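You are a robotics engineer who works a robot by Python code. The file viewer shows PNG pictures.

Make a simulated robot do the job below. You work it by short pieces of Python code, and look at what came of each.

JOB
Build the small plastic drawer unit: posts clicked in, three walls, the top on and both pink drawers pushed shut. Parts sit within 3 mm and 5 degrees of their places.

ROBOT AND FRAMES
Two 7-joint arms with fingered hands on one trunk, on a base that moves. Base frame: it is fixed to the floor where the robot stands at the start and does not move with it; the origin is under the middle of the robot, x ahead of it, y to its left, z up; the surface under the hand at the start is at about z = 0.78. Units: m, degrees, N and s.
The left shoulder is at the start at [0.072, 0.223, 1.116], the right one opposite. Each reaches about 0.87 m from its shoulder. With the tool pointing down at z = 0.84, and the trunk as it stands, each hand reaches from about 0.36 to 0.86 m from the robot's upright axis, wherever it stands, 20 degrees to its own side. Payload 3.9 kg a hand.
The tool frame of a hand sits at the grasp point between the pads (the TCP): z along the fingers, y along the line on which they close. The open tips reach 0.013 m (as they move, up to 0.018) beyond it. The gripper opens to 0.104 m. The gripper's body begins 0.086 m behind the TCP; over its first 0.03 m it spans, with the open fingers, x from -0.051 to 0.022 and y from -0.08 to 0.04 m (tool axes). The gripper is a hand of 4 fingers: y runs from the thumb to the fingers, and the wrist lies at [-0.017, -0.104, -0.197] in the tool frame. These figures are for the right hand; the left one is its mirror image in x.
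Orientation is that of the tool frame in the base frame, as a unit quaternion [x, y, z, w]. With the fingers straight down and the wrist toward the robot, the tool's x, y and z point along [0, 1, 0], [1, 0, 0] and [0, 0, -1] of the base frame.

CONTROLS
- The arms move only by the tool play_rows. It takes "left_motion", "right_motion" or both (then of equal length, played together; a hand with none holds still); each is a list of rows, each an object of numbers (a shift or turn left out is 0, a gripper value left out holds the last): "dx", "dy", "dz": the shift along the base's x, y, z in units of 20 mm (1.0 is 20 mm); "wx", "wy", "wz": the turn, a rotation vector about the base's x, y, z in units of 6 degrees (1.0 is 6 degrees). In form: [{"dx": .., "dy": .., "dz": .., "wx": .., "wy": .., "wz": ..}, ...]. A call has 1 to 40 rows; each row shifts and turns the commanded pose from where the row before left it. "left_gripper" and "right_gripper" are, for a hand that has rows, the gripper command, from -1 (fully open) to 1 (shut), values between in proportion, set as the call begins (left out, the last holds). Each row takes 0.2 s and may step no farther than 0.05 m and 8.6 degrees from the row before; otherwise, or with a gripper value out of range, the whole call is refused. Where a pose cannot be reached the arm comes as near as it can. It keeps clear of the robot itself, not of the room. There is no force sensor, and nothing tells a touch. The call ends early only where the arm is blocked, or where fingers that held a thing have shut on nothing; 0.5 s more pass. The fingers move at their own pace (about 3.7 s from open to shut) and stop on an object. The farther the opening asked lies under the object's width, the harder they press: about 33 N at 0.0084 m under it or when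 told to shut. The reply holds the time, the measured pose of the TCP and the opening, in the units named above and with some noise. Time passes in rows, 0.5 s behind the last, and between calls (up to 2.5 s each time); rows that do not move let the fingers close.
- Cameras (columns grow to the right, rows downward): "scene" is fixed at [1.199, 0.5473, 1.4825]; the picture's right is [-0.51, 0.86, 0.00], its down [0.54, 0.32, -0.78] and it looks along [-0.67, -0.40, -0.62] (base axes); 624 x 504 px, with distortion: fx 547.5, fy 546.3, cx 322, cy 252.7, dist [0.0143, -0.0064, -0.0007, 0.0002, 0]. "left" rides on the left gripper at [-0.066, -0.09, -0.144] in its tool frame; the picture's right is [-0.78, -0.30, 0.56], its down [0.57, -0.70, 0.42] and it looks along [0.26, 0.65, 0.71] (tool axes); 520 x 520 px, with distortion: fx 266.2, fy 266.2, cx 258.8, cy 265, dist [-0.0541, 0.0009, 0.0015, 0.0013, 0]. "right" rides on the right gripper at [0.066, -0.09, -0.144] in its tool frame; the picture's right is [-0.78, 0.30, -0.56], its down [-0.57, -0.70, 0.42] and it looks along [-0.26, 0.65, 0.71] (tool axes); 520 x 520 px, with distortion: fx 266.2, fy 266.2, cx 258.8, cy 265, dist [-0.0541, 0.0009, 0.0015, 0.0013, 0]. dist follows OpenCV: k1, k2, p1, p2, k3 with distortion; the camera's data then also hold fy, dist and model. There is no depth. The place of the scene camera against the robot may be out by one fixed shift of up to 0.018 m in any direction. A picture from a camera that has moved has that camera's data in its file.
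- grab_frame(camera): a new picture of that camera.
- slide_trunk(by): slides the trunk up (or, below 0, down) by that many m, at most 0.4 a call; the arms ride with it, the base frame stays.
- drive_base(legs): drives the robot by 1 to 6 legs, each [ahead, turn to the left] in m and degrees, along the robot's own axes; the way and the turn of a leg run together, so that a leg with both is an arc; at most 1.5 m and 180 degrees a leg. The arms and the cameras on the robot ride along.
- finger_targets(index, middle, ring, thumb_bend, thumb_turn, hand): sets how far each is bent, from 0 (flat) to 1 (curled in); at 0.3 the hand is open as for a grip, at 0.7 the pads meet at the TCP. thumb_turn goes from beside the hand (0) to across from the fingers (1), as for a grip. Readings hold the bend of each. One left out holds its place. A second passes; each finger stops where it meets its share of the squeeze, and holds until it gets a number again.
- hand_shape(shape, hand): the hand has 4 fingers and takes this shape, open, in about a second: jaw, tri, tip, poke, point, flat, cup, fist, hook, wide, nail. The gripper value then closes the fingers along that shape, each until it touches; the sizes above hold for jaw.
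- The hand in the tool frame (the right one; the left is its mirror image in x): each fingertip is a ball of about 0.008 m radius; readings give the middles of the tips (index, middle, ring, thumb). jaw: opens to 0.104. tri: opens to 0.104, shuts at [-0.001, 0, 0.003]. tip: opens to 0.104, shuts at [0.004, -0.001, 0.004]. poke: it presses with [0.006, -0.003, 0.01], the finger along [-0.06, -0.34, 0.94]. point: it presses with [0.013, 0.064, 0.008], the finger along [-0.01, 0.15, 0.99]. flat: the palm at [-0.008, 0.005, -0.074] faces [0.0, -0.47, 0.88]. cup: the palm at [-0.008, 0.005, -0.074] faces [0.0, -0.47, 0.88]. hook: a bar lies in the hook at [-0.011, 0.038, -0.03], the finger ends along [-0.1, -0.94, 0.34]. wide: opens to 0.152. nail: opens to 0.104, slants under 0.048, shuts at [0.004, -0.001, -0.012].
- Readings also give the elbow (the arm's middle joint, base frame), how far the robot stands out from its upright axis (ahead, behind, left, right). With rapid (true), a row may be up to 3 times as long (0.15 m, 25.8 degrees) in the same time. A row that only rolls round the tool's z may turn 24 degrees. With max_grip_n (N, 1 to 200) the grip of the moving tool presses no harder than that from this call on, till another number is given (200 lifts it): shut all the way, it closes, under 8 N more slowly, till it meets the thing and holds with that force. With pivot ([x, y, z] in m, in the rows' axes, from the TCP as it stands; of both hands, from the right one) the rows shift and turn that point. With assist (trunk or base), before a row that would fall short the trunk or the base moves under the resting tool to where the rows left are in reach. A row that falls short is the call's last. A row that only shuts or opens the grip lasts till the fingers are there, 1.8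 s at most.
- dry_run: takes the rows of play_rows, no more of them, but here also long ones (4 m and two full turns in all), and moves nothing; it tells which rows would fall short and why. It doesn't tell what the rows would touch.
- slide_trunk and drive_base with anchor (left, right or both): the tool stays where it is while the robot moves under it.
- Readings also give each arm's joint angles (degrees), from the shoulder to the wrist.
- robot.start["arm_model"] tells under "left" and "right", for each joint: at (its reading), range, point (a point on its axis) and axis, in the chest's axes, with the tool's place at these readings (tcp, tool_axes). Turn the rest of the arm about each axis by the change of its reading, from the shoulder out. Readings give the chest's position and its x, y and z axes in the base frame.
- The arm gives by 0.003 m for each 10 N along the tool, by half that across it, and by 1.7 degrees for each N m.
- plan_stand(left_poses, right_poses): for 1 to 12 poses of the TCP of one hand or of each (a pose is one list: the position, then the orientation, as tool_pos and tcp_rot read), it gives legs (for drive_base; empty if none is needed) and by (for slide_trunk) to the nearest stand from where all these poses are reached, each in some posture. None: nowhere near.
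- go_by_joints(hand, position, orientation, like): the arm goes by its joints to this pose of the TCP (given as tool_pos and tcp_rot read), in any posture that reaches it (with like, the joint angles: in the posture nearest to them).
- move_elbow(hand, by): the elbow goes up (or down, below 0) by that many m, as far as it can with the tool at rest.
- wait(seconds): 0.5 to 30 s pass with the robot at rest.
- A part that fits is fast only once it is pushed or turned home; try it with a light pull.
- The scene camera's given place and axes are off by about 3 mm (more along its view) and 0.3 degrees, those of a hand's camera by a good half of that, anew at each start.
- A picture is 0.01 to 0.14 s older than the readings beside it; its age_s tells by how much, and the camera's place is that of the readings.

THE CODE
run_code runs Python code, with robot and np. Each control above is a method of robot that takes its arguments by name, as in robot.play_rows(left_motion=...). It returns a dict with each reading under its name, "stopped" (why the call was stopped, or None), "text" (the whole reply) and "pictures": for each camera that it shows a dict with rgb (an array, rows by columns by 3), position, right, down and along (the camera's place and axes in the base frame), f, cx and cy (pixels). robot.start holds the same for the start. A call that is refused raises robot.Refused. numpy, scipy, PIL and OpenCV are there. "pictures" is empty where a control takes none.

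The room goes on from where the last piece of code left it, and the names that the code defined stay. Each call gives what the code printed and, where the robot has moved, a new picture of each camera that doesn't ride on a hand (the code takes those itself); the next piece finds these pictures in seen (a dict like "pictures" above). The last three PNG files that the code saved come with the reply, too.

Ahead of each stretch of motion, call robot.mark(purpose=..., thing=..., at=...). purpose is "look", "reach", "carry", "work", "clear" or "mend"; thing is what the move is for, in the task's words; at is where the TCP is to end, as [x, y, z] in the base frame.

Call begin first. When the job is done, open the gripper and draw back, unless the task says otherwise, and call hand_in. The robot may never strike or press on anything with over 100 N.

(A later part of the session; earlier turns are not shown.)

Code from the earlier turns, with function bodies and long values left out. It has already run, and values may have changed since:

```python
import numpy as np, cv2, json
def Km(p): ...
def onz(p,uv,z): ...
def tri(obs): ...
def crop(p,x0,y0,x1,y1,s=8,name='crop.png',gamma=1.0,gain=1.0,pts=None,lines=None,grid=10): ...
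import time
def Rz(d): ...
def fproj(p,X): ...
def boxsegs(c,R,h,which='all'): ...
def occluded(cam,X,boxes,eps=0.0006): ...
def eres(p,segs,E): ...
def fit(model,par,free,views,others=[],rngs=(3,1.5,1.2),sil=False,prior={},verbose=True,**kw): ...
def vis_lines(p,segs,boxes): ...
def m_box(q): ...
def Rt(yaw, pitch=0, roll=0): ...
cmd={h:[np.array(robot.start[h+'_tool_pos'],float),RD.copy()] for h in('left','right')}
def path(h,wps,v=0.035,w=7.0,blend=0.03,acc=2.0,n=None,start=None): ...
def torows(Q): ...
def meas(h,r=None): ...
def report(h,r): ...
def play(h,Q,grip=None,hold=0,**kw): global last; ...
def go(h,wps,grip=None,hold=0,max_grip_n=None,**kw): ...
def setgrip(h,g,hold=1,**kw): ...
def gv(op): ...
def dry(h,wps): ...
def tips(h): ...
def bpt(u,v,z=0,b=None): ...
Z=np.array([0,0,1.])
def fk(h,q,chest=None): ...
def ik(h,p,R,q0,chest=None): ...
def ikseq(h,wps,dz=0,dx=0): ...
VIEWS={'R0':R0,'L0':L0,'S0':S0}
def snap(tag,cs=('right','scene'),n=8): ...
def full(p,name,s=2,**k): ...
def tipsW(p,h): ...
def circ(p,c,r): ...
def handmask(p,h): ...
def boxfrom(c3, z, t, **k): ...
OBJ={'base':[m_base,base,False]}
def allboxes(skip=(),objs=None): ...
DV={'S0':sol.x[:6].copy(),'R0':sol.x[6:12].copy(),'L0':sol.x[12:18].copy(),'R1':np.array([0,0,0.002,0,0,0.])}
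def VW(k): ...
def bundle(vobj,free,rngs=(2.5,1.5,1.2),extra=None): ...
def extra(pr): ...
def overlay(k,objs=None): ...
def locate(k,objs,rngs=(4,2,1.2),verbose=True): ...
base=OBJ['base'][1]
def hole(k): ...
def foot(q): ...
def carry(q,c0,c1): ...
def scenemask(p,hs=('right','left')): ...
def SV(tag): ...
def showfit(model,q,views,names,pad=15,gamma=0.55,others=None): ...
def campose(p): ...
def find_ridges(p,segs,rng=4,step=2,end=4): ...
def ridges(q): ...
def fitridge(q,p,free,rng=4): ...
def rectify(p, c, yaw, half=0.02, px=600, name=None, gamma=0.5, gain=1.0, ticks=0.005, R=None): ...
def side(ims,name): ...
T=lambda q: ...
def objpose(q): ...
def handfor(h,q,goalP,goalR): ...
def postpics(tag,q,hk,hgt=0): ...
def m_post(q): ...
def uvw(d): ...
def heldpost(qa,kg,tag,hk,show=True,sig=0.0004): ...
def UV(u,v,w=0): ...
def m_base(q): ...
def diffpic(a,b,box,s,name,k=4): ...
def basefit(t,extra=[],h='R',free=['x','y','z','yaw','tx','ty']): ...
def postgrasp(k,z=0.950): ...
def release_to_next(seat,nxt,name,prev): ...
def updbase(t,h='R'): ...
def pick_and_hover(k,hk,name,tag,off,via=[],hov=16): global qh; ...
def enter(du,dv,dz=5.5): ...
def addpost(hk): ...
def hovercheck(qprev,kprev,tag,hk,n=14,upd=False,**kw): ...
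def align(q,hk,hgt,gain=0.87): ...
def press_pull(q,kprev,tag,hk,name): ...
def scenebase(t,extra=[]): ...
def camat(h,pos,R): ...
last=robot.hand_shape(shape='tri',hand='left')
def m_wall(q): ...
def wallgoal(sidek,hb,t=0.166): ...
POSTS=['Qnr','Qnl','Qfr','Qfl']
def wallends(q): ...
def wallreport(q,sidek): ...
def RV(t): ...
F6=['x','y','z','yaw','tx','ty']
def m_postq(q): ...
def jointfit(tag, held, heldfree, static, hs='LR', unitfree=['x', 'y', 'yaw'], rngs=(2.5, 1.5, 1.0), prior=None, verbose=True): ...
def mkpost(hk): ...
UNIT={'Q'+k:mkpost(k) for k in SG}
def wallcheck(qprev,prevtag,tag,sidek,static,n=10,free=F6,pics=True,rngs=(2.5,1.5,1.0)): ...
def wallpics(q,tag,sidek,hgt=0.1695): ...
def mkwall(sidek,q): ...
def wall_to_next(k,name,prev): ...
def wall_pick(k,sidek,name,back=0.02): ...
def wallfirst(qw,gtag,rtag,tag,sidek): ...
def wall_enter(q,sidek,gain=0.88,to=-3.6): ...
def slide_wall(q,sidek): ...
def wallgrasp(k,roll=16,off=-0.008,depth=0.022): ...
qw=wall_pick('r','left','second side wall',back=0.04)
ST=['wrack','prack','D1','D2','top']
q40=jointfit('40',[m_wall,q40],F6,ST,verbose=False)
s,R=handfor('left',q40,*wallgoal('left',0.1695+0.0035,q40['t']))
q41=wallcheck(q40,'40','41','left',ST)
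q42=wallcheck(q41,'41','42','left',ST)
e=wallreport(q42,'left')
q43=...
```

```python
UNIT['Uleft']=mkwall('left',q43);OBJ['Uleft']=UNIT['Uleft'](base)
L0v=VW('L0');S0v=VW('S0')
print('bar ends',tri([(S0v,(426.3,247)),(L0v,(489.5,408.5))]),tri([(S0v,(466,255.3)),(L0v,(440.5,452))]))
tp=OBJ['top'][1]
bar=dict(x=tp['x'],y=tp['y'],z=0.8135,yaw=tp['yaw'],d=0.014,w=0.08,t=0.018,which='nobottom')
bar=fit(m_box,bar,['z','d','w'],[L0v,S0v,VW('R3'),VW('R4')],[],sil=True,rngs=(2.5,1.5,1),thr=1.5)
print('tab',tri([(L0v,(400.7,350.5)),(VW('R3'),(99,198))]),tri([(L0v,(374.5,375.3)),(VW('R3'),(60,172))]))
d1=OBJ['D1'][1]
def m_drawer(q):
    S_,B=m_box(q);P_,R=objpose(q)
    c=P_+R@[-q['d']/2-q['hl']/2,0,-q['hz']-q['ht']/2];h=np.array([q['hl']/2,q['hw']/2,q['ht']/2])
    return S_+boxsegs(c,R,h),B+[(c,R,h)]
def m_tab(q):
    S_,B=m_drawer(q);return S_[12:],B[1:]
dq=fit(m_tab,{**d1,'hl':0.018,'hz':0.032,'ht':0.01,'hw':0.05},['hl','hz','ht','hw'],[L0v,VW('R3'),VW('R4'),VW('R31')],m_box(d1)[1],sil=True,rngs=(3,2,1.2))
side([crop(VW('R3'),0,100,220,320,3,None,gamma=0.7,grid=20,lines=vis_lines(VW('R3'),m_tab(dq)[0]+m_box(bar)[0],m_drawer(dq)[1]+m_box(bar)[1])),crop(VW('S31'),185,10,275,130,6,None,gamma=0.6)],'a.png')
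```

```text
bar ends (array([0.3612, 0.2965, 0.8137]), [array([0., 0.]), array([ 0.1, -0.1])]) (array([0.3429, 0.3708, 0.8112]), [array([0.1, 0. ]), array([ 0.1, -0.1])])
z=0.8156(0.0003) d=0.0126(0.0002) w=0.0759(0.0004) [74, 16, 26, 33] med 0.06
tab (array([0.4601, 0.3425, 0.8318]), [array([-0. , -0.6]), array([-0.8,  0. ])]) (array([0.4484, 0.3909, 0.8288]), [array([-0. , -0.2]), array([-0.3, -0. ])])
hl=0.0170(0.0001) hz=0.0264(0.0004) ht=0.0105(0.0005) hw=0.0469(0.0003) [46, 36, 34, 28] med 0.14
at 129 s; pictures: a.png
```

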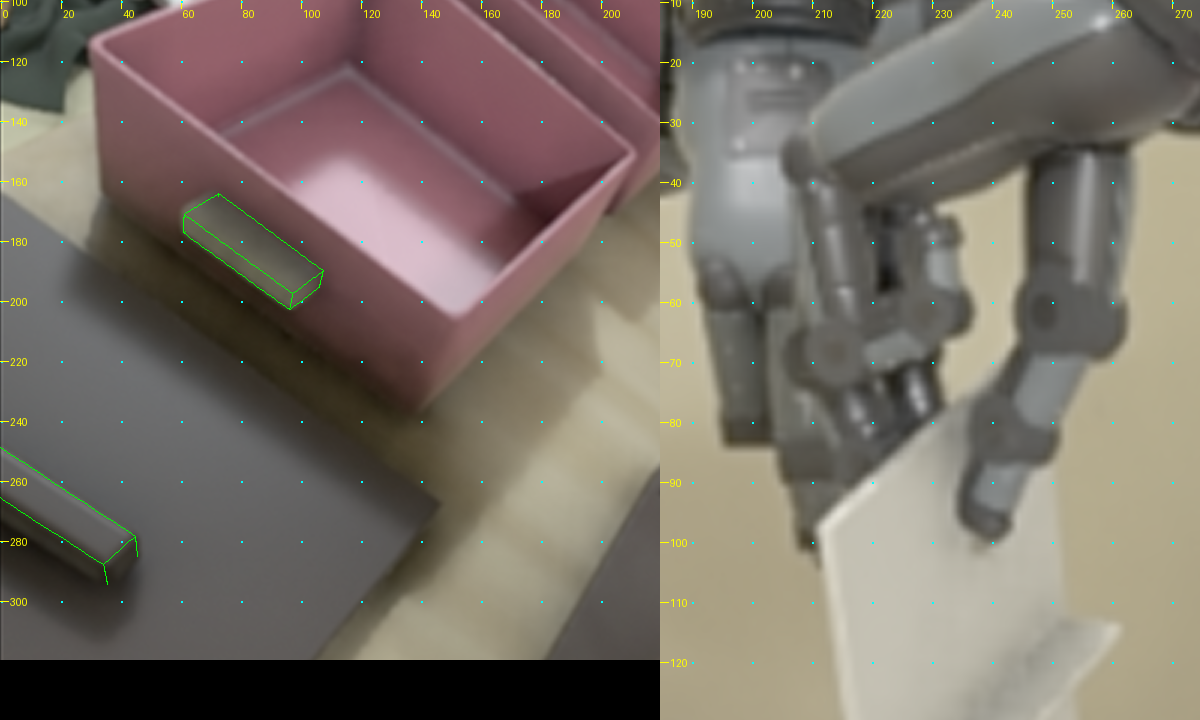

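```python
def front(k): q=OBJ[k][1];return T(q)+Rz(q['yaw'])@[-q['d']/2+0.001,0,-0.011]
yb=base['yaw']
seq=[(cmd['left'][0]+0.085*Z,None),([0.36,0.33,1.0],Rt(8)),([tp['x'],tp['y'],0.81],None),([tp['x'],tp['y'],1.04],None),(bpt(0,0,0.24),Rt(yb-5)),(bpt(0,0,0.195),None),(bpt(0,0,0.25),None),
 (front('D1')+0.12*Z,Rt(8,12)),(front('D1'),None),(front('D1')+0.05*Z,None),(bpt(-0.27,0.24,0.10),None),(bpt(-0.27,0,0.075),Rt(yb-5,12)),(bpt(-0.13,0,0.07),None),(bpt(-0.16,0,0.12),None),(bpt(-0.17,0,0.05),Rt(yb,35)),(bpt(-0.11,0,0.05),None),
 (front('D2')+0.07*Z,Rt(8,12)),(front('D2'),None),(front('D2')+0.08*Z,None),(bpt(-0.27,0.24,0.16),None),(bpt(-0.27,0,0.16),Rt(yb-5,12)),(bpt(-0.13,0,0.155),None),(bpt(-0.17,0,0.13),Rt(yb,35)),(bpt(-0.11,0,0.13),None)]
ikseq('left',seq,dx=-0.12)
sh=np.array([0.12,0,0]);r=dry('left',[(cmd['left'][0]+0.085*Z,None)]+[(np.array(a)+sh,b) for a,b in seq])
```

```text
[0.474 0.164 1.03 ] [ 70.  77. -51. 109. 109. -60. -40.] 0.0 elbow [0.13 0.46 1.16]
[0.36 0.33 1.  ] [ 56. 121. -55. 142.  76. -52.  63.] 0.0 elbow [-0.06  0.48  1.25]
[0.352 0.333 0.81 ] [ 25. 104. -61. 135.  27. -42.  87.] 0.0 elbow [-0.01  0.51  1.17]
[0.352 0.333 1.04 ] [ 55. 125. -45. 141.  87. -54.  57.] 0.0 elbow [-0.08  0.47  1.26]
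[0.507 0.078 1.039] [ 93.  58. -76. 108.  67. -82.  83.] 0.0 elbow [0.21 0.37 1.2 ]
[0.507 0.078 0.994] [ 92.  58. -83. 110.  63. -77.  87.] 0.0 elbow [0.21 0.37 1.2 ]
[0.507 0.078 1.049] [100.  59. -83. 108.  71. -79.  84.] 0.0 elbow [0.2  0.37 1.23]
[0.471 0.37  0.968] [ 72. 105. -84. 125.  48. -41.  72.] 0.0 elbow [0.01 0.5  1.21]
[0.471 0.37  0.848] [ 49.  95. -78. 117.  22. -36.  89.] 0.0 elbow [0.03 0.5  1.15]
[0.471 0.37  0.898] [ 48.  99. -70. 121.  33. -39.  80.] 0.0 elbow [0.02 0.5  1.17]
[0.183 0.239 0.899] [  88.  147. -130.  144.  -82.   15.  172.] 85.5 elbow [-0.2   0.45  1.19]
[0.246 0.007 0.874] [  74.   38.  -97.  144.   27. -115.  129.] 11.2 elbow [0.24 0.31 1.08]
[0.381 0.044 0.869] [ 70.  52. -89. 132.  23. -93. 112.] 0.0 elbow [0.21 0.38 1.09]
[0.353 0.036 0.919] [ 77.  54. -86. 140.  32. -99. 114.] 0.0 elbow [0.21 0.38 1.12]
[0.343 0.033 0.849] [  23.   28.  -72.  120.  -43. -101.   86.] 0.0 elbow [0.08 0.33 0.87]
[0.401 0.049 0.849] [ 12.  19. -55. 113. -49. -84.  74.] 0.0 elbow [0.03 0.29 0.84]
[0.661 0.414 0.918] [ 47.  41. -16.  64.  33. -58.  18.] 0.0 elbow [0.18 0.37 1.  ]
[0.661 0.414 0.848] [ 44.  39. -19.  60.  32. -50.  19.] 0.0 elbow [0.17 0.37 0.98]
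[0.661 0.414 0.928] [ 48.  44. -19.  65.  36. -59.  20.] 0.0 elbow [0.18 0.38 1.01]
[0.183 0.239 0.959] [-66. 106.  77. 144.  96. -74.  61.] 126.4 elbow [-0.04  0.5   1.22]
[0.246 0.007 0.959] [-66. 147.  84. 144.  73. -72. 112.] 68.6 elbow [0.12 0.39 1.27]
[0.381 0.044 0.954] [-66. 147.  67. 137.  46. -65. 117.] 31.6 elbow [0.12 0.39 1.26]
[0.343 0.033 0.929] [-66. 147.  54. 144.  16. -71. 133.] 71.1 elbow [0.12 0.4  1.25]
[0.401 0.049 0.929] [-66. 147.  53. 139.  15. -69. 133.] 66.2 elbow [0.12 0.4  1.25]
Traceback (most recent call last):
  File "code61", line 8, in <module>
    sh=np.array([0.12,0,0]);r=dry('left',[(cmd['left'][0]+0.085*Z,None)]+[(np.array(a)+sh,b) for a,b in seq])
                              ~~~^^^^^^^^^^^^^^^^^^^^^^^^^^^^^^^^^^^^^^^^^^^^^^^^^^^^^^^^^^^^^^^^^^^^^^^^^^^^
  File "code8", line 56, in dry
    r=robot.dry_run(**{h+'_motion':torows(Q)}); print(r['text']); return r
Refused: row 23 goes too far
at 129 s; pictures: scene
```

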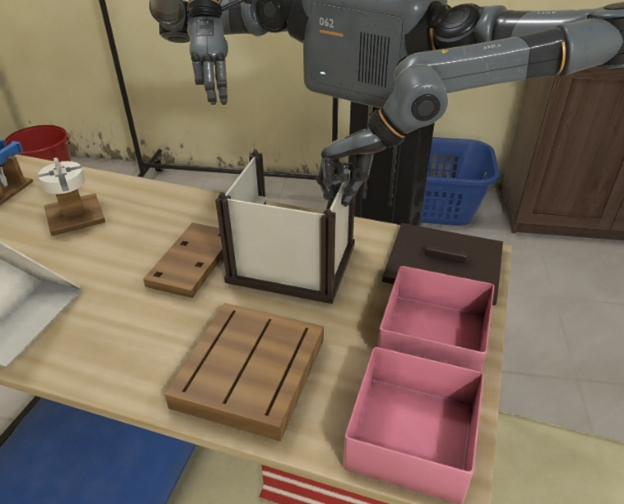

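```python
def dseq(k,hb,pit=12):
    f=front(k);pre=bpt(-0.265,0,hb+0.075)
    return [(f+0.07*Z,Rt(7,pit)),(f,None),([f[0]-0.02,f[1]-0.01,1.09],None),([pre[0],pre[1],1.09],Rt(yb-6,pit)),(pre,None),(bpt(-0.13,0,hb+0.07),None),(bpt(-0.15,0,hb+0.12),None),(bpt(-0.18,0,hb+0.05),Rt(yb,35)),(bpt(-0.11,0,hb+0.05),None)]
for dxx in(0.16,):
    sh=np.array([dxx,0,0])
    r=dry('left',[(cmd['left'][0]+0.085*Z,None)]+[(np.array(a)+sh,b) for a,b in seq[:7]+dseq('D1',0)])
    r=dry('left',[(cmd['left'][0]+0.085*Z,None)]+[(np.array(a)+sh,b) for a,b in dseq('D2',0.085)])
    r=dry('left',[(cmd['left'][0]+0.085*Z,None)]+[(np.array(a)+sh,b) for a,b in dseq('D2',0.085,25)])
r=dry('left',seq[:7])
```

```text
left hand would fall short: row 12, 13, 14 (row 12: joint 4, 6 at its end (1 is at the shoulder); short by 0.144 m and 1.0 degrees; another posture of the arm reaches the last pose; with assist the robot looks for a place from which the rows are in reach)
left fingertips at the last pose, as now bent (base frame): [[0.57, 0.045, 0.85], [0.564, 0.062, 0.848], [0.514, 0.068, 0.898], [0.556, 0.049, 0.842]]
left hand would fall short: row 5, 6, 7 (row 5: joint 4, 6 at its end (1 is at the shoulder); short by 0.045 m and 0.0 degrees; another posture of the arm reaches the last pose; with assist the robot looks for a place from which the rows are in reach)
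left fingertips at the last pose, as now bent (base frame): [[0.57, 0.045, 0.935], [0.564, 0.062, 0.933], [0.514, 0.068, 0.983], [0.556, 0.049, 0.927]]
left hand would fall short: row 5, 6 (row 5: the arm would meet the robot's body; short by 0.082 m and 0.0 degrees; another posture of the arm reaches the last pose; with assist the robot looks for a place from which the rows are in reach)
left fingertips at the last pose, as now bent (base frame): [[0.57, 0.045, 0.935], [0.564, 0.062, 0.933], [0.514, 0.068, 0.983], [0.556, 0.049, 0.927]]
left hand would fall short: row 2, 3, 4, 5, 6, 7 (row 2: joint 2, 4 at its end (1 is at the shoulder); short by 0.126 m and 56.0 degrees; another posture of the arm reaches the last pose; with assist the robot looks for a place from which the rows are in reach)
left fingertips at the last pose, as now bent (base frame): [[0.515, 0.073, 1.045], [0.51, 0.091, 1.044], [0.497, 0.108, 1.112], [0.499, 0.078, 1.045]]
at 129 s; pictures: scene
```

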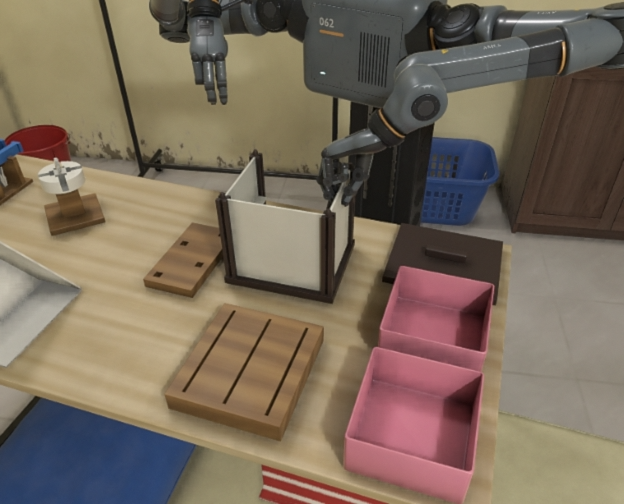

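```python
import re
def dryq(h,wps):
    Q=[tuple(cmd[h])]
    for a,b in wps: Q.append((np.array(a,float),Q[-1][1] if b is None else b))
    t=robot.dry_run(**{h+'_motion':torows(Q)})['text'].split('\n')[0]
    return 'ok' if t.startswith('every') else re.sub(r'; (another|with assist|the last).*','',t.split('short: ')[1]).replace(' (1 is at the shoulder)','')
def xform(wps,back,turn,dz):
    a=np.radians(turn);o=np.array([-back*np.sin(a)/a,-back*(1-np.cos(a))/a,dz]) if turn else np.array([-back,0,dz]);Q=Rz(-turn)
    return [(Q@(np.array(p)-o),None if R is None else Q@R) for p,R in wps]
t0=time.time()
for back in(0.16,0.19):
  for turn in(0,-12,12):
    for dz in(0.08,0.16):
        print(back,turn,dz,dryq('left',[(cmd['left'][0]+0.085*Z,None)]+xform(dseq('D2',0.085,15)[:7],back,turn,dz)))
print(time.time()-t0)
```

```text
0.16 0 0.08 row 5, 6 (row 5: joint 4, 6 at its end; short by 0.084 m and 0.0 degrees
0.16 0 0.16 row 3, 4, 5 (row 3: the arm is stretched; short by 0.068 m and 0.0 degrees
0.16 -12 0.08 row 5, 6 (row 5: the arm would meet the robot's body; short by 0.091 m and 0.0 degrees
0.16 -12 0.16 ok
0.16 12 0.08 row 2, 3, 4 (row 2: the arm is stretched; short by 0.027 m and 4.0 degrees
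0.16 12 0.16 row 2, 3, 4 (row 2: the arm is stretched; short by 0.051 m and 8.0 degrees
0.19 0 0.08 row 2, 3, 4 (row 2: the arm is stretched; short by 0.009 m and 2.0 degrees
0.19 0 0.16 row 2, 3, 4 (row 2: the arm is stretched; short by 0.033 m and 5.0 degrees
0.19 -12 0.08 row 5 (row 5: the arm would meet the robot's body; short by 0.061 m and 0.0 degrees
0.19 -12 0.16 row 3, 5, 6 (row 3: the arm is stretched; short by 0.031 m and 0.0 degrees
0.19 12 0.08 row 2, 3, 4 (row 2: the arm is stretched; short by 0.06 m and 10.0 degrees
0.19 12 0.16 row 2, 3, 4 (row 2: the arm is stretched; short by 0.083 m and 12.0 degrees
6.839159965515137
at 129 s; pictures: scene
```

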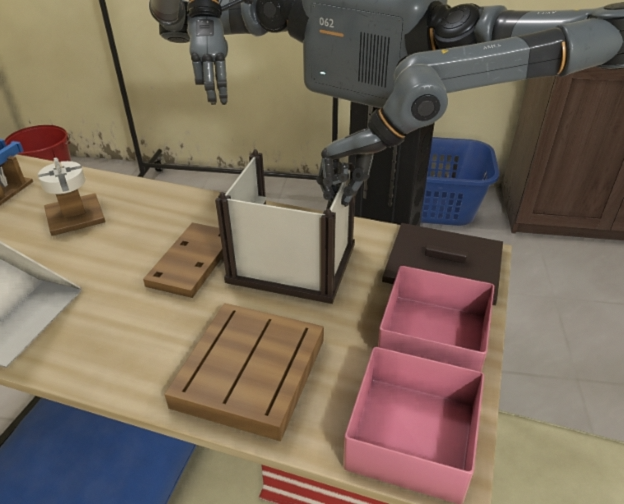

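```python
for n,uv in dict(basket_l=(424,220),basket_r=(468,225),rackfoot=(329,210),rackfoot_back=(340,165),rack_l=(140,175),wall=(250,172),cab=(515,232),cab2=(500,195)).items(): print(n,onz(S0v,uv,0.0))
print('basket rim',onz(S0v,(480,185),0.3),onz(S0v,(430,180),0.3))
for back in(0.15,0.175):
  for turn in(-9,-15,-21):
    for dz in(0.15,0.19,0.23):
        print(back,turn,dz,dryq('left',[(cmd['left'][0]+0.085*Z,None)]+xform(dseq('D2',0.085,13)[:7],back,turn,dz)))
crop(VW('S43'),280,0,624,260,3,'a.png',gamma=0.6,grid=0)
```

```text
basket_l [-0.8364 -0.1014  0.    ]
basket_r [-0.9033  0.0863  0.    ]
rackfoot [-0.6801 -0.5195  0.    ]
rackfoot_back [-1.0773 -0.6831  0.    ]
rack_l [-0.4499 -1.5187  0.    ]
wall [-0.7697 -1.0507  0.    ]
cab [-0.9604  0.2852  0.    ]
cab2 [-1.2275  0.1371  0.    ]
basket rim [-0.7683  0.1299  0.3   ] [-0.7006 -0.0575  0.3   ]
0.15 -9 0.15 ok
0.15 -9 0.19 row 3 (row 3: the arm is stretched; short by 0.012 m and 0.0 degrees
0.15 -9 0.23 row 3 (row 3: the arm is stretched; short by 0.053 m and 0.0 degrees
0.15 -15 0.15 ok
0.15 -15 0.19 ok
0.15 -15 0.23 row 3 (row 3: the arm is stretched; short by 0.019 m and 0.0 degrees
0.15 -21 0.15 ok
0.15 -21 0.19 ok
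0.15 -21 0.23 ok
0.175 -9 0.15 row 3, 5, 6 (row 3: the arm is stretched; short by 0.022 m and 0.0 degrees
0.175 -9 0.19 row 3, 4, 5 (row 3: the arm is stretched; short by 0.062 m and 0.0 degrees
0.175 -9 0.23 row 2, 3, 4 (row 2: the arm is stretched; short by 0.016 m and 3.0 degrees
0.175 -15 0.15 ok
0.175 -15 0.19 row 3 (row 3: the arm is stretched; short by 0.02 m and 0.0 degrees
0.175 -15 0.23 row 3, 4 (row 3: the arm is stretched; short by 0.056 m and 0.0 degrees
0.175 -21 0.15 ok
0.175 -21 0.19 ok
0.175 -21 0.23 row 3 (row 3: the arm is stretched; short by 0.025 m and 0.0 degrees
at 129 s; pictures: scene, a.png
```

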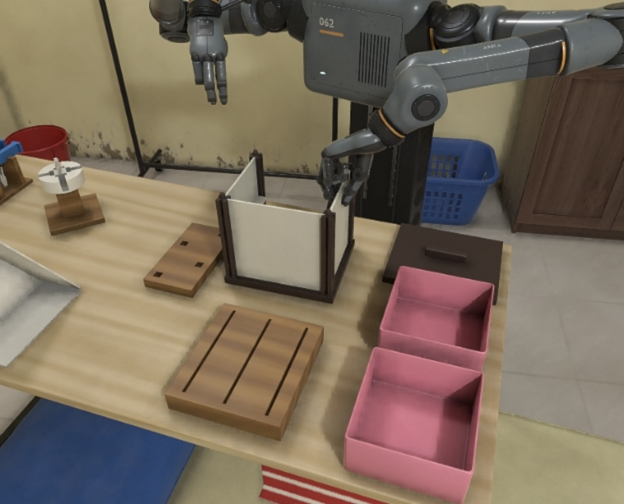

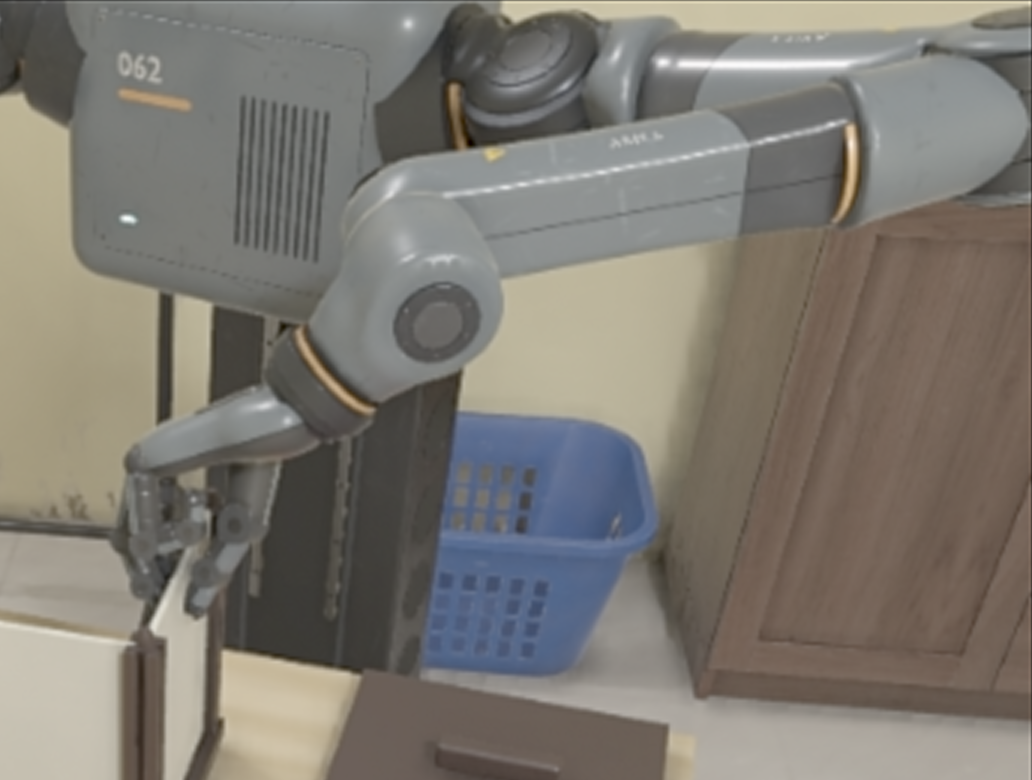

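```python
tseq=[([tp['x'],tp['y'],0.98],Rt(8)),([tp['x'],tp['y'],0.81],None),([tp['x'],tp['y'],1.04],None),(bpt(0,0,0.24),Rt(yb-5)),(bpt(0,0,0.195),None),(bpt(0,0,0.25),None)]
for back,turn,dz in((0.16,-17,0.17),(0.17,-15,0.16),(0.16,-13,0.16),(0.18,-18,0.16)):
    print(back,turn,dz,dryq('left',xform(tseq+dseq('D1',0,13),back,turn,dz)),'|',dryq('left',xform(dseq('D1',0,13)[-2:]+[(bpt(-0.18,0,0.05),None),(bpt(-0.16,0.2,0.12),Rt(7,13))]+dseq('D2',0.085,13),back,turn,dz)),'|',dryq('left',xform(dseq('D2',0.085,22),back,turn,dz)))
```

```text
0.16 -17 0.17 row 10, 11 (row 10: the arm would meet the robot's body; short by 0.216 m and 1.0 degrees | row 8, 9, 10 (row 8: joint 3, 4 at its end; short by 0.219 m and 1.0 degrees | ok
0.17 -15 0.16 ok | ok | ok
0.16 -13 0.16 ok | ok | ok
0.18 -18 0.16 ok | ok | ok
at 129 s; pictures: scene
```

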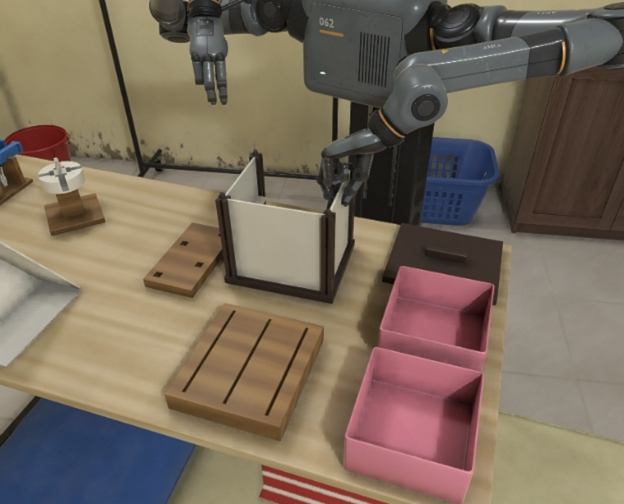

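```python
c=cmd['left'][0].copy();go('left',[(c-0.003*Z,None)],n=2)
robot.mark(purpose='clear',thing='second side wall',at=(c+0.16*Z).tolist())
setgrip('left',gv(0.04),hold=1)
snap('44',n=8,cs=('left','scene','right'))
s0=dict(last)
last=robot.slide_trunk(by=0.16);print(last['stopped'],last['chest position'])
snap('45',n=8,cs=('left','scene'))
robot.mark(purpose='reach',thing='the top',at=[float(tp['x']),float(tp['y']),0.81])
last=robot.drive_base(legs=[[-0.172,-15]]);print(last['text'])
def chestpose(s): return np.array(s['chest position']),np.array(s['chest axes']).T
(a0,A0),(a1,A1)=chestpose(s0),chestpose(last);dR=Rz(last['robot x, y, heading'][2]-s0['robot x, y, heading'][2])
for h in cmd:
    cmd[h]=[a1+dR@(cmd[h][0]-a0),dR@cmd[h][1]];report(h,last)
crop(VIEWS['L45'],200,120,520,440,3,'a.png',gamma=0.7,grid=0)
```

```text
t=129.8 left pos [0.474  0.1636 0.9448] err mm [ 0.  -0.1  2.4] rot err [-0.05 -0.23 -0.18] open 0.0 stopped None
t=131.4 left pos [0.4741 0.1631 0.9421] err mm [ 0.1 -0.6 -0.3] rot err [-0.07  0.01 -0.19] open 0.0405 stopped None
None [0.0009, 0.0001, 1.2768]
time: 136.1
left_tool_pos: [0.3279, 0.0572, 1.1019]
left_tcp_rot: [0.988, -0.057, 0.144, 0.023]
left_opening: 0.0405
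left_shape: tri
left_bend: [0.55, 0.55, 0.95, 0.53, 1.0]
left_fingertips: [[-0.0087, 0.0283, 0.0044], [0.0108, 0.0287, 0.0037], [0.0298, -0.0073, -0.0542], [0.0, -0.0293, 0.0027]]
left_joint angles: [62.8, 98.8, -60.9, 139.0, 104.7, -38.5, -34.4]
left_elbow: [0.1092, 0.4602, 1.3514]
right_tool_pos: [0.1386, -0.248, 1.1895]
right_tcp_rot: [0.575, 0.818, -0.001, -0.002]
right_opening: 0.0503
right_shape: tri
right_bend: [0.51, 0.51, 0.95, 0.52, 1.0]
right_fingertips: [[0.0094, 0.0322, 0.0047], [-0.011, 0.0329, 0.0045], [-0.0302, -0.0074, -0.054], [-0.0001, -0.0344, 0.0028]]
right_joint angles: [11.1, 75.4, 17.6, 135.3, -88.6, 84.2, -166.5]
right_elbow: [-0.1767, -0.496, 1.2203]
trunk travel left (down, up): [-0.729, 0.211]
robot x, y, heading: [-0.1712, 0.0204, -15.4]
stands out: [0.512, 0.236, 0.569, 0.58]
chest position: [-0.1715, 0.0227, 1.2759]
chest axes: [[0.965, -0.2622, -0.0003], [0.2622, 0.965, 0.0002], [0.0002, -0.0003, 1.0]]
t=136.1 left pos [0.3279 0.0572 1.1019] err mm [-0.1  1.4  0.1] rot err [0.08 0.03 0.05] open 0.0405 stopped None
t=136.1 right pos [ 0.1386 -0.248   1.1895] err mm [2.1 0.  0.1] rot err [0.04 0.25 0.19] open 0.0503 stopped None
at 136 s; pictures: scene, a.png
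```

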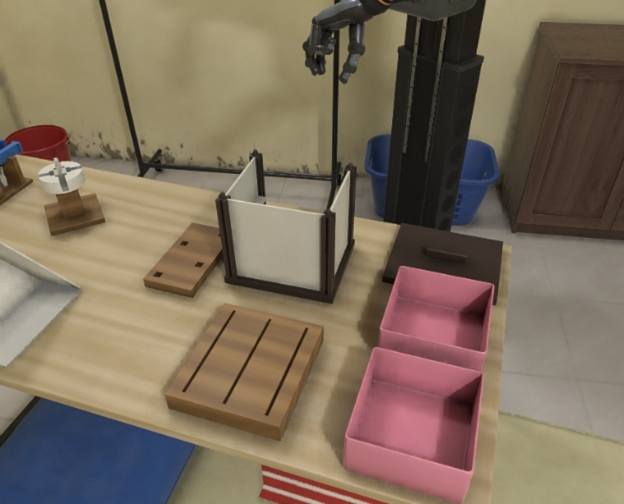

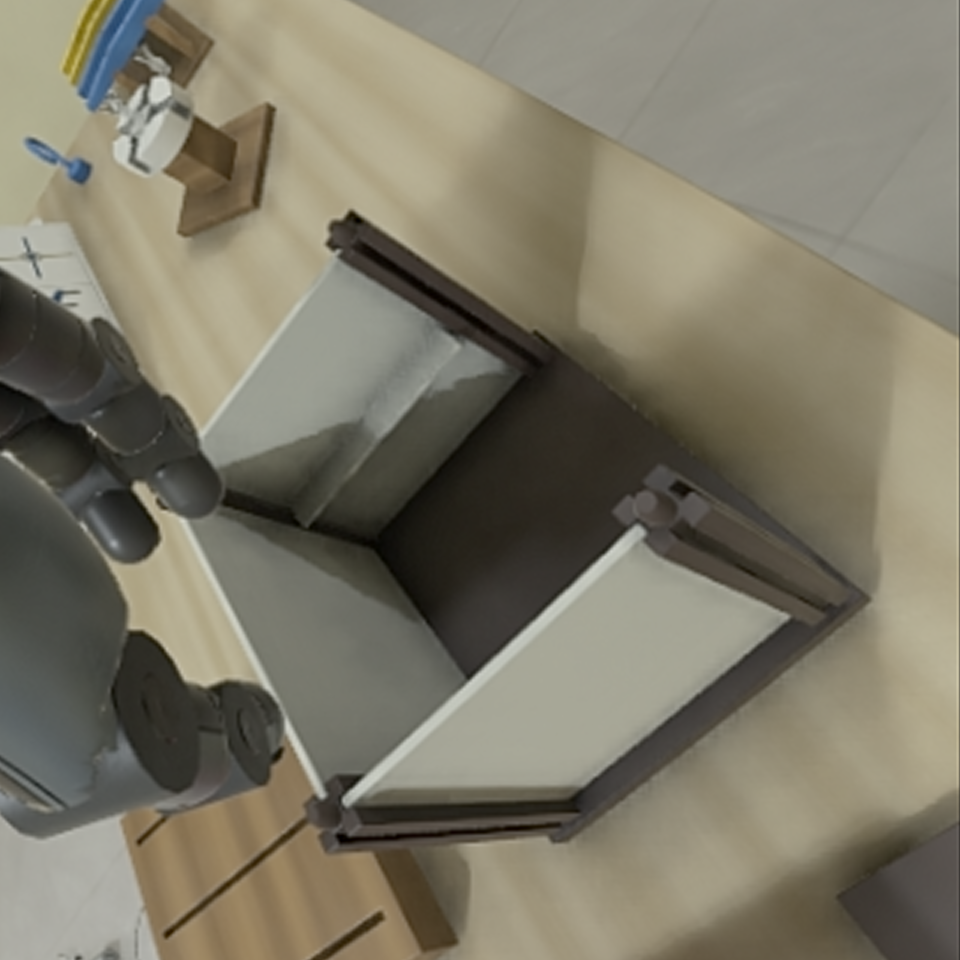

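```python
def m_top(q):
    S_,B=m_box(q);P_,R=objpose(q);c=P_+R@[0,0,0.01];h=np.array([0.0063,0.038,0.01])
    return S_+boxsegs(c,R,h,'nobottom'),B+[(c,R,h)]
gt=np.array([tp['x'],tp['y'],0.811])+Rz(13)@[0.0005,-0.001,0]
wps=[(gt+0.17*Z,Rt(8.5)),(gt+0.04*Z,None)]
def safe(h,wps,**kw):
    Q=path(h,wps,**kw);t=robot.dry_run(**{h+'_motion':torows(Q)})['text'].split('\n')[0]
    if not t.startswith('every'): raise RuntimeError(t)
safe('left',wps);go('left',wps,v=0.035,blend=0.06,acc=2.5);tips('left')
snap('46',n=10,cs=('left','scene','right'))
DV['L46']=np.array([0.001,0.003,-0.004,0,0,0.002])
p=locate('L46',['top','D1','D2','wrack','base']+POSTS,rngs=(7,4,2,1.2))
DV['R46']=np.array([0,0,0.003,0,0,0.]);pr=locate('R46',['top','D1','D2','wrack','prack','base']+POSTS,rngs=(6,4,2,1.2))
side([full(p,None,s=2,gamma=0.7,grid=0,lines=overlay(p)+vis_lines(p,*m_top(tp))).resize((780,780)),full(pr,None,s=2,gamma=0.7,grid=0,lines=overlay(pr)).resize((780,780))],'a.png')
```

```text
t=141.1 left pos [0.3541 0.3323 0.8505] err mm [ 1.4 -0.1 -0.5] rot err [0.06 0.25 0.01] open 0.0405 stopped None
tips [[-0.0089, 0.0274, 0.0037], [0.0108, 0.0287, 0.0037], [0.0298, -0.0073, -0.0542], [0.0, -0.0293, 0.0027]] bend [0.55, 0.55, 0.95, 0.53, 1.0] joints [25.1, 99.4, -82.7, 116.9, -1.6, -34.4, 119.4] elbow [0.067, 0.4843, 1.3027]
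L46 cam corr [ 0.38 -0.75 -3.56  0.09 -0.14  0.23] {'top': 0, 'D1': 103, 'D2': 65, 'wrack': 126, 'base': 154, 'Qnr': 0, 'Qnl': 81, 'Qfr': 0, 'Qfl': 51} med 0.23 cam in cmd tool [-0.0659 -0.0875 -0.141 ]
R46 cam corr [19.51  3.78 32.5  -0.02  2.35 -0.53] {'top': 93, 'D1': 15, 'D2': 43, 'wrack': 27, 'prack': 36, 'base': 77, 'Qnr': 23, 'Qnl': 34, 'Qfr': 25, 'Qfl': 2} med 0.34 cam in cmd tool [ 0.0628 -0.0694 -0.1768]
at 141 s; pictures: scene, a.png
```

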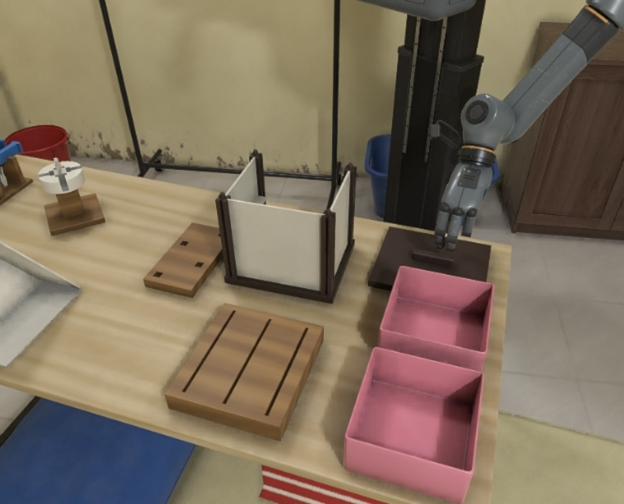

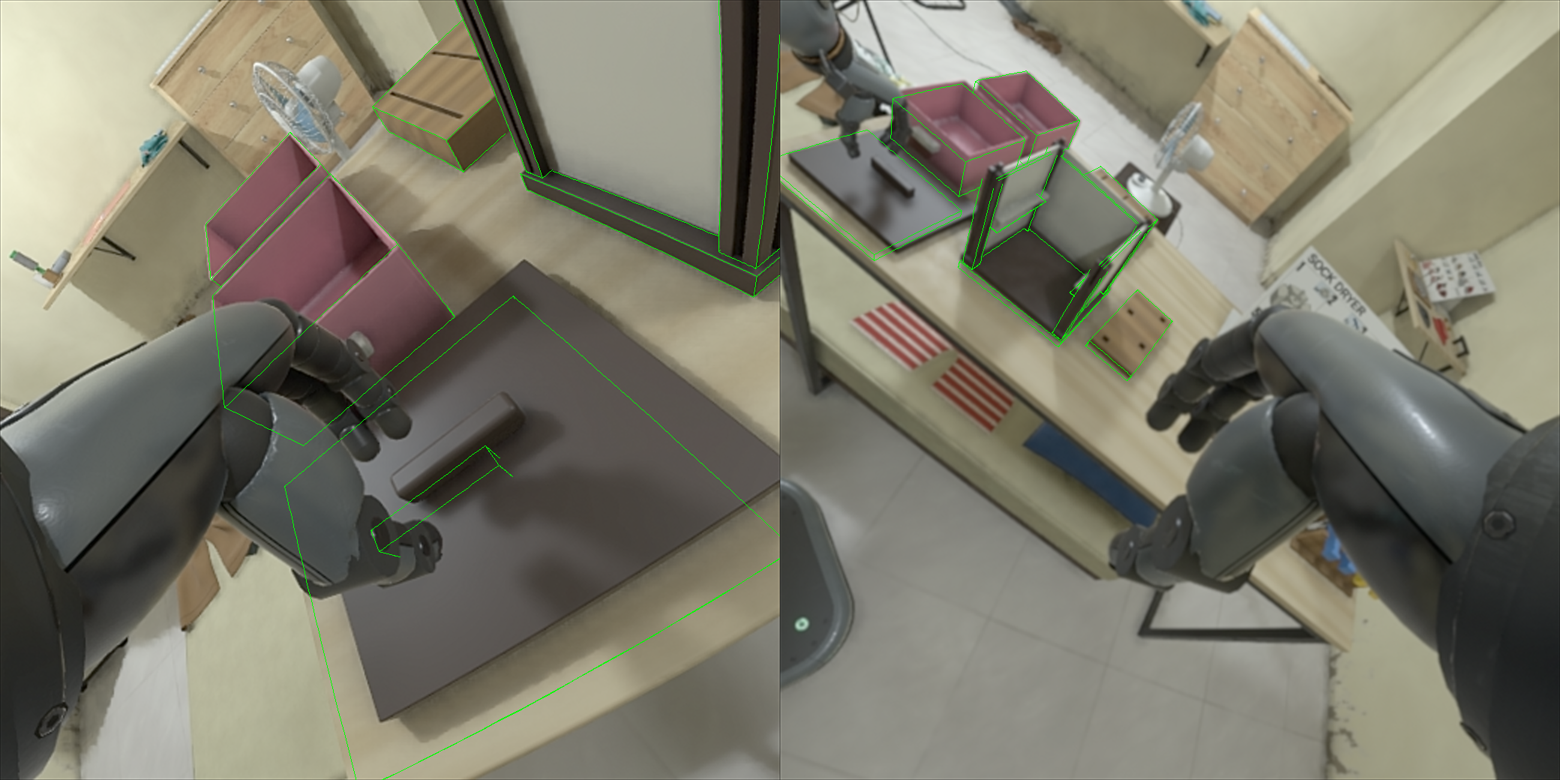

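```python
cs=[onz(p,np.array(u)/1.5,0.7956) for u in[(524,260),(381,719)]];print(cs,(cs[0]+cs[1])/2)
c=(cs[0]+cs[1])/2
tp2=fit(m_top,{**tp,'x':c[0],'y':c[1],'yaw':12,'tx':0,'ty':0},['x','y','yaw'],[p,SV('46')],allboxes(['top']),sil=True,rngs=(7,4,2,1.2))
_=fit(m_top,tp2,F6,[p,SV('46')],allboxes(['top']),sil=True,rngs=(1.5,))
print('moved',T(tp2)-T(tp),tp2['yaw']-tp['yaw'])
OBJ['top']=[m_top,tp2,True]
for k in['D1','D2','wrack','prack']: print(k,end=' ');fit(OBJ[k][0],OBJ[k][1],['x','y','yaw'],[SV('46')],allboxes([k]),sil=OBJ[k][2],rngs=(2,1.2))
DV['R46']=np.array([0,0,0.003,0,0,0.]);pr=locate('R46',['top','D1','D2','wrack','prack','base']+POSTS,rngs=(3,2,1.2))
diffpic('S45','S46',(0,100,624,504),2,'a.png',k=2)
full(p,'b.png',s=2,gamma=0.7,grid=0,lines=overlay(p))
```

```text
[array([0.4859, 0.2343, 0.7956]), array([0.267 , 0.3963, 0.7956])] [0.3765 0.3153 0.7956]
x=0.3781(0.0000) y=0.3156(0.0001) yaw=12.0953(0.0290) [272, 96] med 0.28
x=0.3784(0.0000) y=0.3159(0.0001) z=0.7954(0.0001) yaw=12.2907(0.0413) tx=-0.2726(0.1095) ty=0.4613(0.0721) [283, 98] med 0.25
moved [ 0.026  -0.0176  0.    ] -0.982082542860029
D1 x=0.5479(0.0001) y=0.3877(0.0001) yaw=13.2568(0.0812) [124] med 0.08
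D2 x=0.7382(0.0001) y=0.4322(0.0000) yaw=13.1584(0.0490) [227] med 0.06
wrack x=0.7644(0.0001) y=0.1683(0.0001) yaw=13.0780(0.0469) [327] med 0.13
prack x=0.6007(0.0001) y=-0.0944(0.0001) yaw=13.1212(0.0957) [148] med 0.08
R46 cam corr [-1.48 -1.74  1.46 -0.02 -0.1  -0.09] {'top': 90, 'D1': 51, 'D2': 44, 'wrack': 23, 'prack': 61, 'base': 105, 'Qnr': 30, 'Qnl': 45, 'Qfr': 25, 'Qfl': 3} med 0.21 cam in cmd tool [ 0.0646 -0.091  -0.1458]
at 141 s; pictures: a.png, b.png
```

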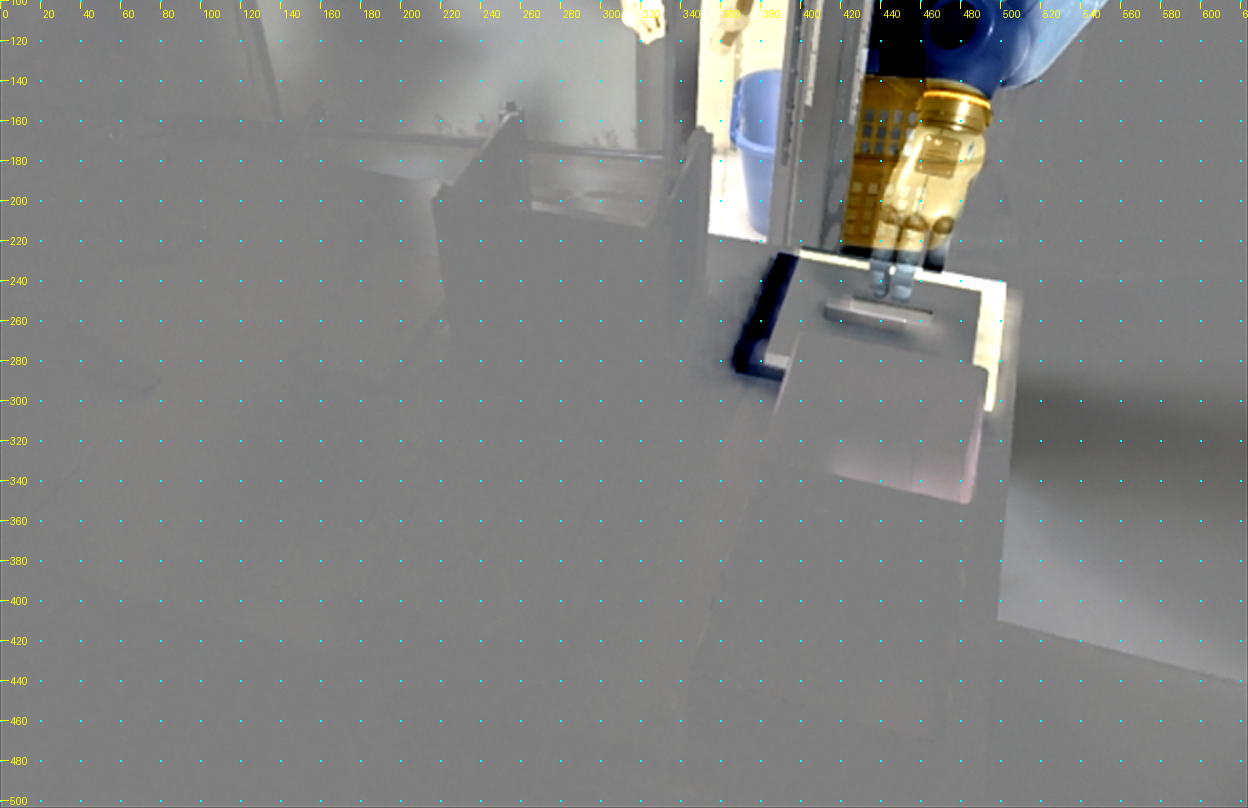

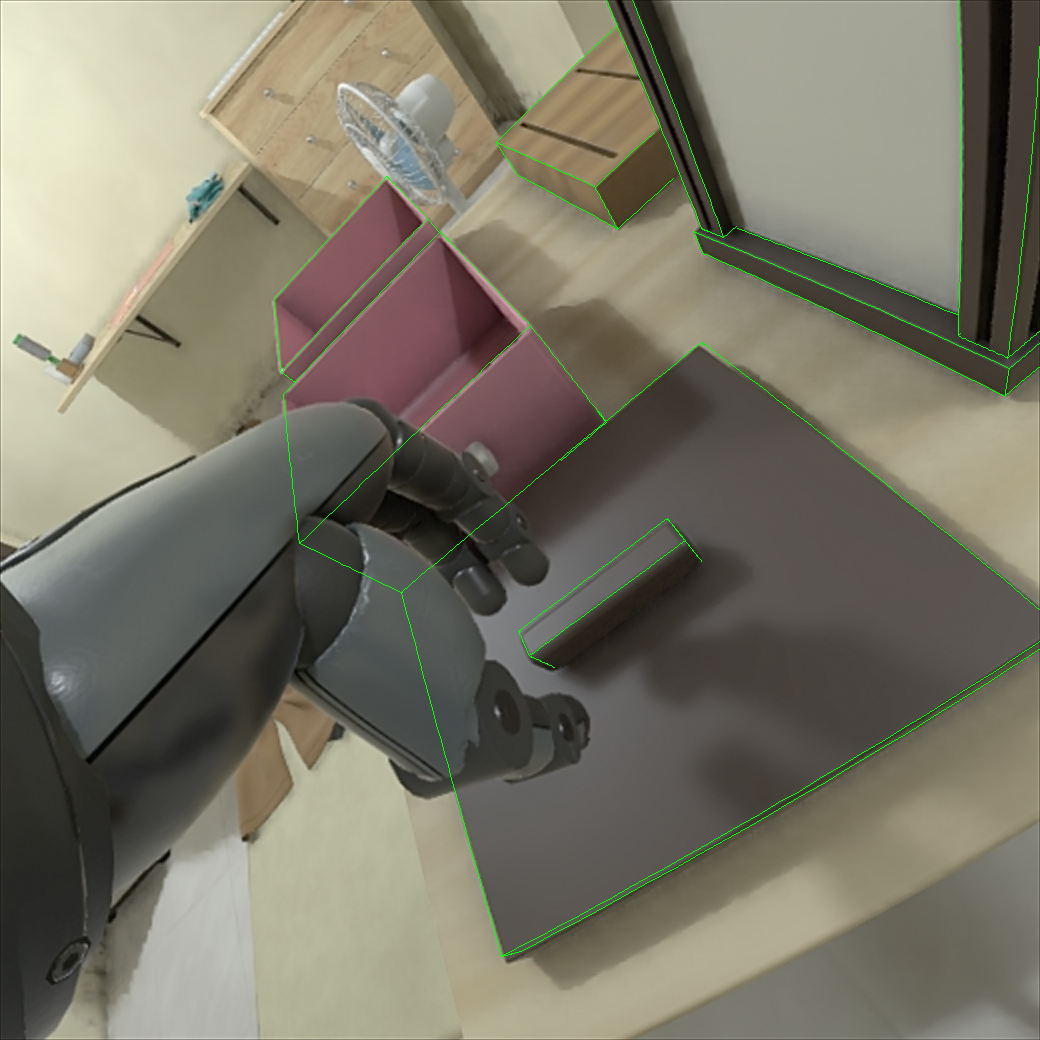

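```python
tp=tp2
gt=np.array([tp['x'],tp['y'],0.812])+Rz(13)@[0.0005,-0.001,0]
robot.mark(purpose='reach',thing='the top',at=gt.tolist())
go('left',[(gt+0.028*Z,Rt(tp['yaw']-4.5)),(gt,None)],v=0.02,blend=0.012)
snap('47',n=8,cs=('left','scene'));DV['L47']=DV['L46'].copy()
p=locate('L47',['D1','D2','wrack','base']+POSTS,rngs=(3,2,1.2))
tp=fit(m_top,tp,['x','y','yaw'],[p,SV('47')],allboxes(['top']),sil=True,rngs=(4,2,1.2));OBJ['top'][1]=tp
crop(p,180,160,520,500,2,'b.png',gamma=0.7,grid=0,lines=overlay(p))
```

```text
t=142.6 left pos [0.3786 0.3151 0.8114] err mm [-0.2  0.3 -0.6] rot err [0.06 0.25 0.11] open 0.0405 stopped None
L47 cam corr [ 0.43 -0.29 -2.95  0.21 -0.09  0.29] {'D1': 126, 'D2': 92, 'wrack': 124, 'base': 175, 'Qnr': 0, 'Qnl': 72, 'Qfr': 0, 'Qfl': 54} med 0.27 cam in cmd tool [-0.0663 -0.088  -0.1413]
x=0.3768(0.0000) y=0.3159(0.0000) yaw=12.9454(0.0146) [504, 89] med 0.19
at 143 s; pictures: scene, b.png
```

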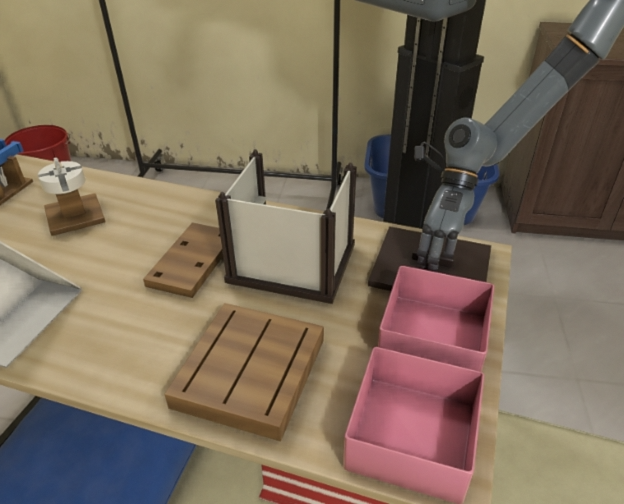

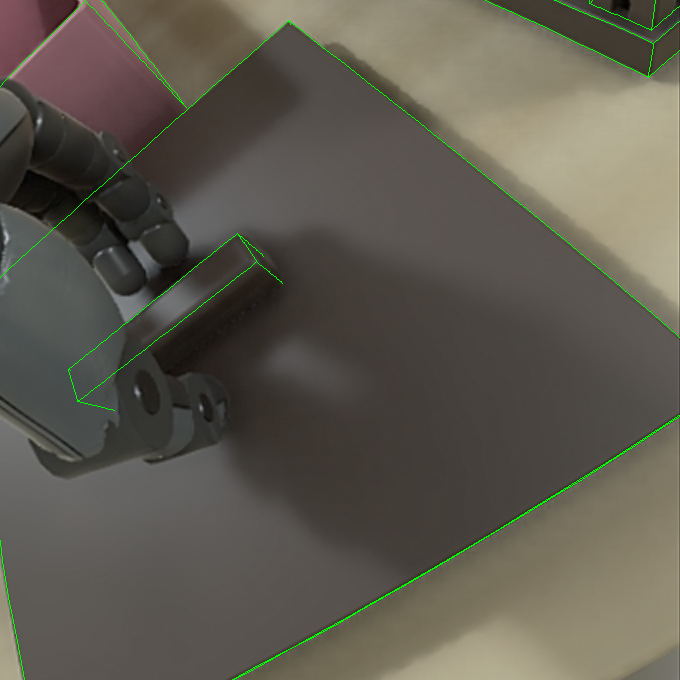

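```python
setgrip('left',1,hold=1);tips('left')
snap('48',n=6,cs=('left','scene'));DV['L48']=DV['L47'].copy()
p=locate('L48',['D1','D2','wrack','base']+POSTS,rngs=(3,2,1.2),verbose=False)
tp=fit(m_top,tp,F6,[p,SV('48')],allboxes(['top']),sil=True,rngs=(8,4,2,1.2));OBJ['top'][1]=tp
TOPZ=0.1685+0.0134
tg,Rg=handfor('left',tp,bpt(0,0,TOPZ),Rz(base['yaw']))
robot.mark(purpose='carry',thing='the top',at=tg.tolist())
c=cmd['left'][0].copy();B=lambda u,z:Rz(13)@np.array([u,0,z])
go('left',[(c+B(-0.002,0.008),None),(c+B(-0.028,0.016),None),(c+B(-0.034,0.05),None)],v=0.013,blend=0.008);tips('left')
snap('49',n=6,cs=('left','scene'));DV['L49']=DV['L47'].copy()
OBJ['top'][1]=carry(tp,campose(p),campose(VW('L49')))
p=locate('L49',['D1','D2','wrack','base']+POSTS,rngs=(3,2,1.2),verbose=False)
tp=fit(m_top,OBJ['top'][1],F6,[p,SV('49')],allboxes(['top']),sil=True,rngs=(8,4,2,1.2));OBJ['top'][1]=tp
crop(p,150,120,520,520,2,'b.png',gamma=0.7,grid=0,lines=overlay(p))
```

```text
t=144.7 left pos [0.3786 0.3153 0.8115] err mm [-0.2  0.5 -0.5] rot err [-0.01  0.16  0.11] open 0.0083 stopped None
tips [[-0.0078, 0.0101, 0.0049], [0.0109, 0.01, 0.0043], [0.0301, -0.0067, -0.0601], [-0.0004, -0.0145, 0.0021]] bend [0.68, 0.69, 0.99, 0.63, 1.0] joints [28.6, 89.5, -85.4, 108.2, -0.9, -35.0, 117.7] elbow [0.0932, 0.4719, 1.2633]
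x=0.3752(0.0000) y=0.3158(0.0000) z=0.7961(0.0000) yaw=12.7993(0.0115) tx=0.3822(0.0468) ty=-0.0494(0.0336) [495, 90] med 0.07
t=146.7 left pos [0.346  0.3082 0.8596] err mm [ 0.4  1.1 -2.4] rot err [0.06 0.25 0.11] open 0.0084 stopped None
tips [[-0.0078, 0.0101, 0.0049], [0.0109, 0.01, 0.0043], [0.0293, -0.0047, -0.0639], [-0.0004, -0.0145, 0.0021]] bend [0.67, 0.69, 1.0, 0.63, 1.0] joints [27.6, 99.8, -84.1, 121.7, 0.1, -38.3, 117.5] elbow [0.0732, 0.4857, 1.307]
x=0.3428(0.0000) y=0.3090(0.0000) z=0.8449(0.0000) yaw=12.7602(0.0143) tx=1.4687(0.0603) ty=1.4719(0.0385) [508, 118] med 0.14
at 147 s; pictures: scene, b.png
```

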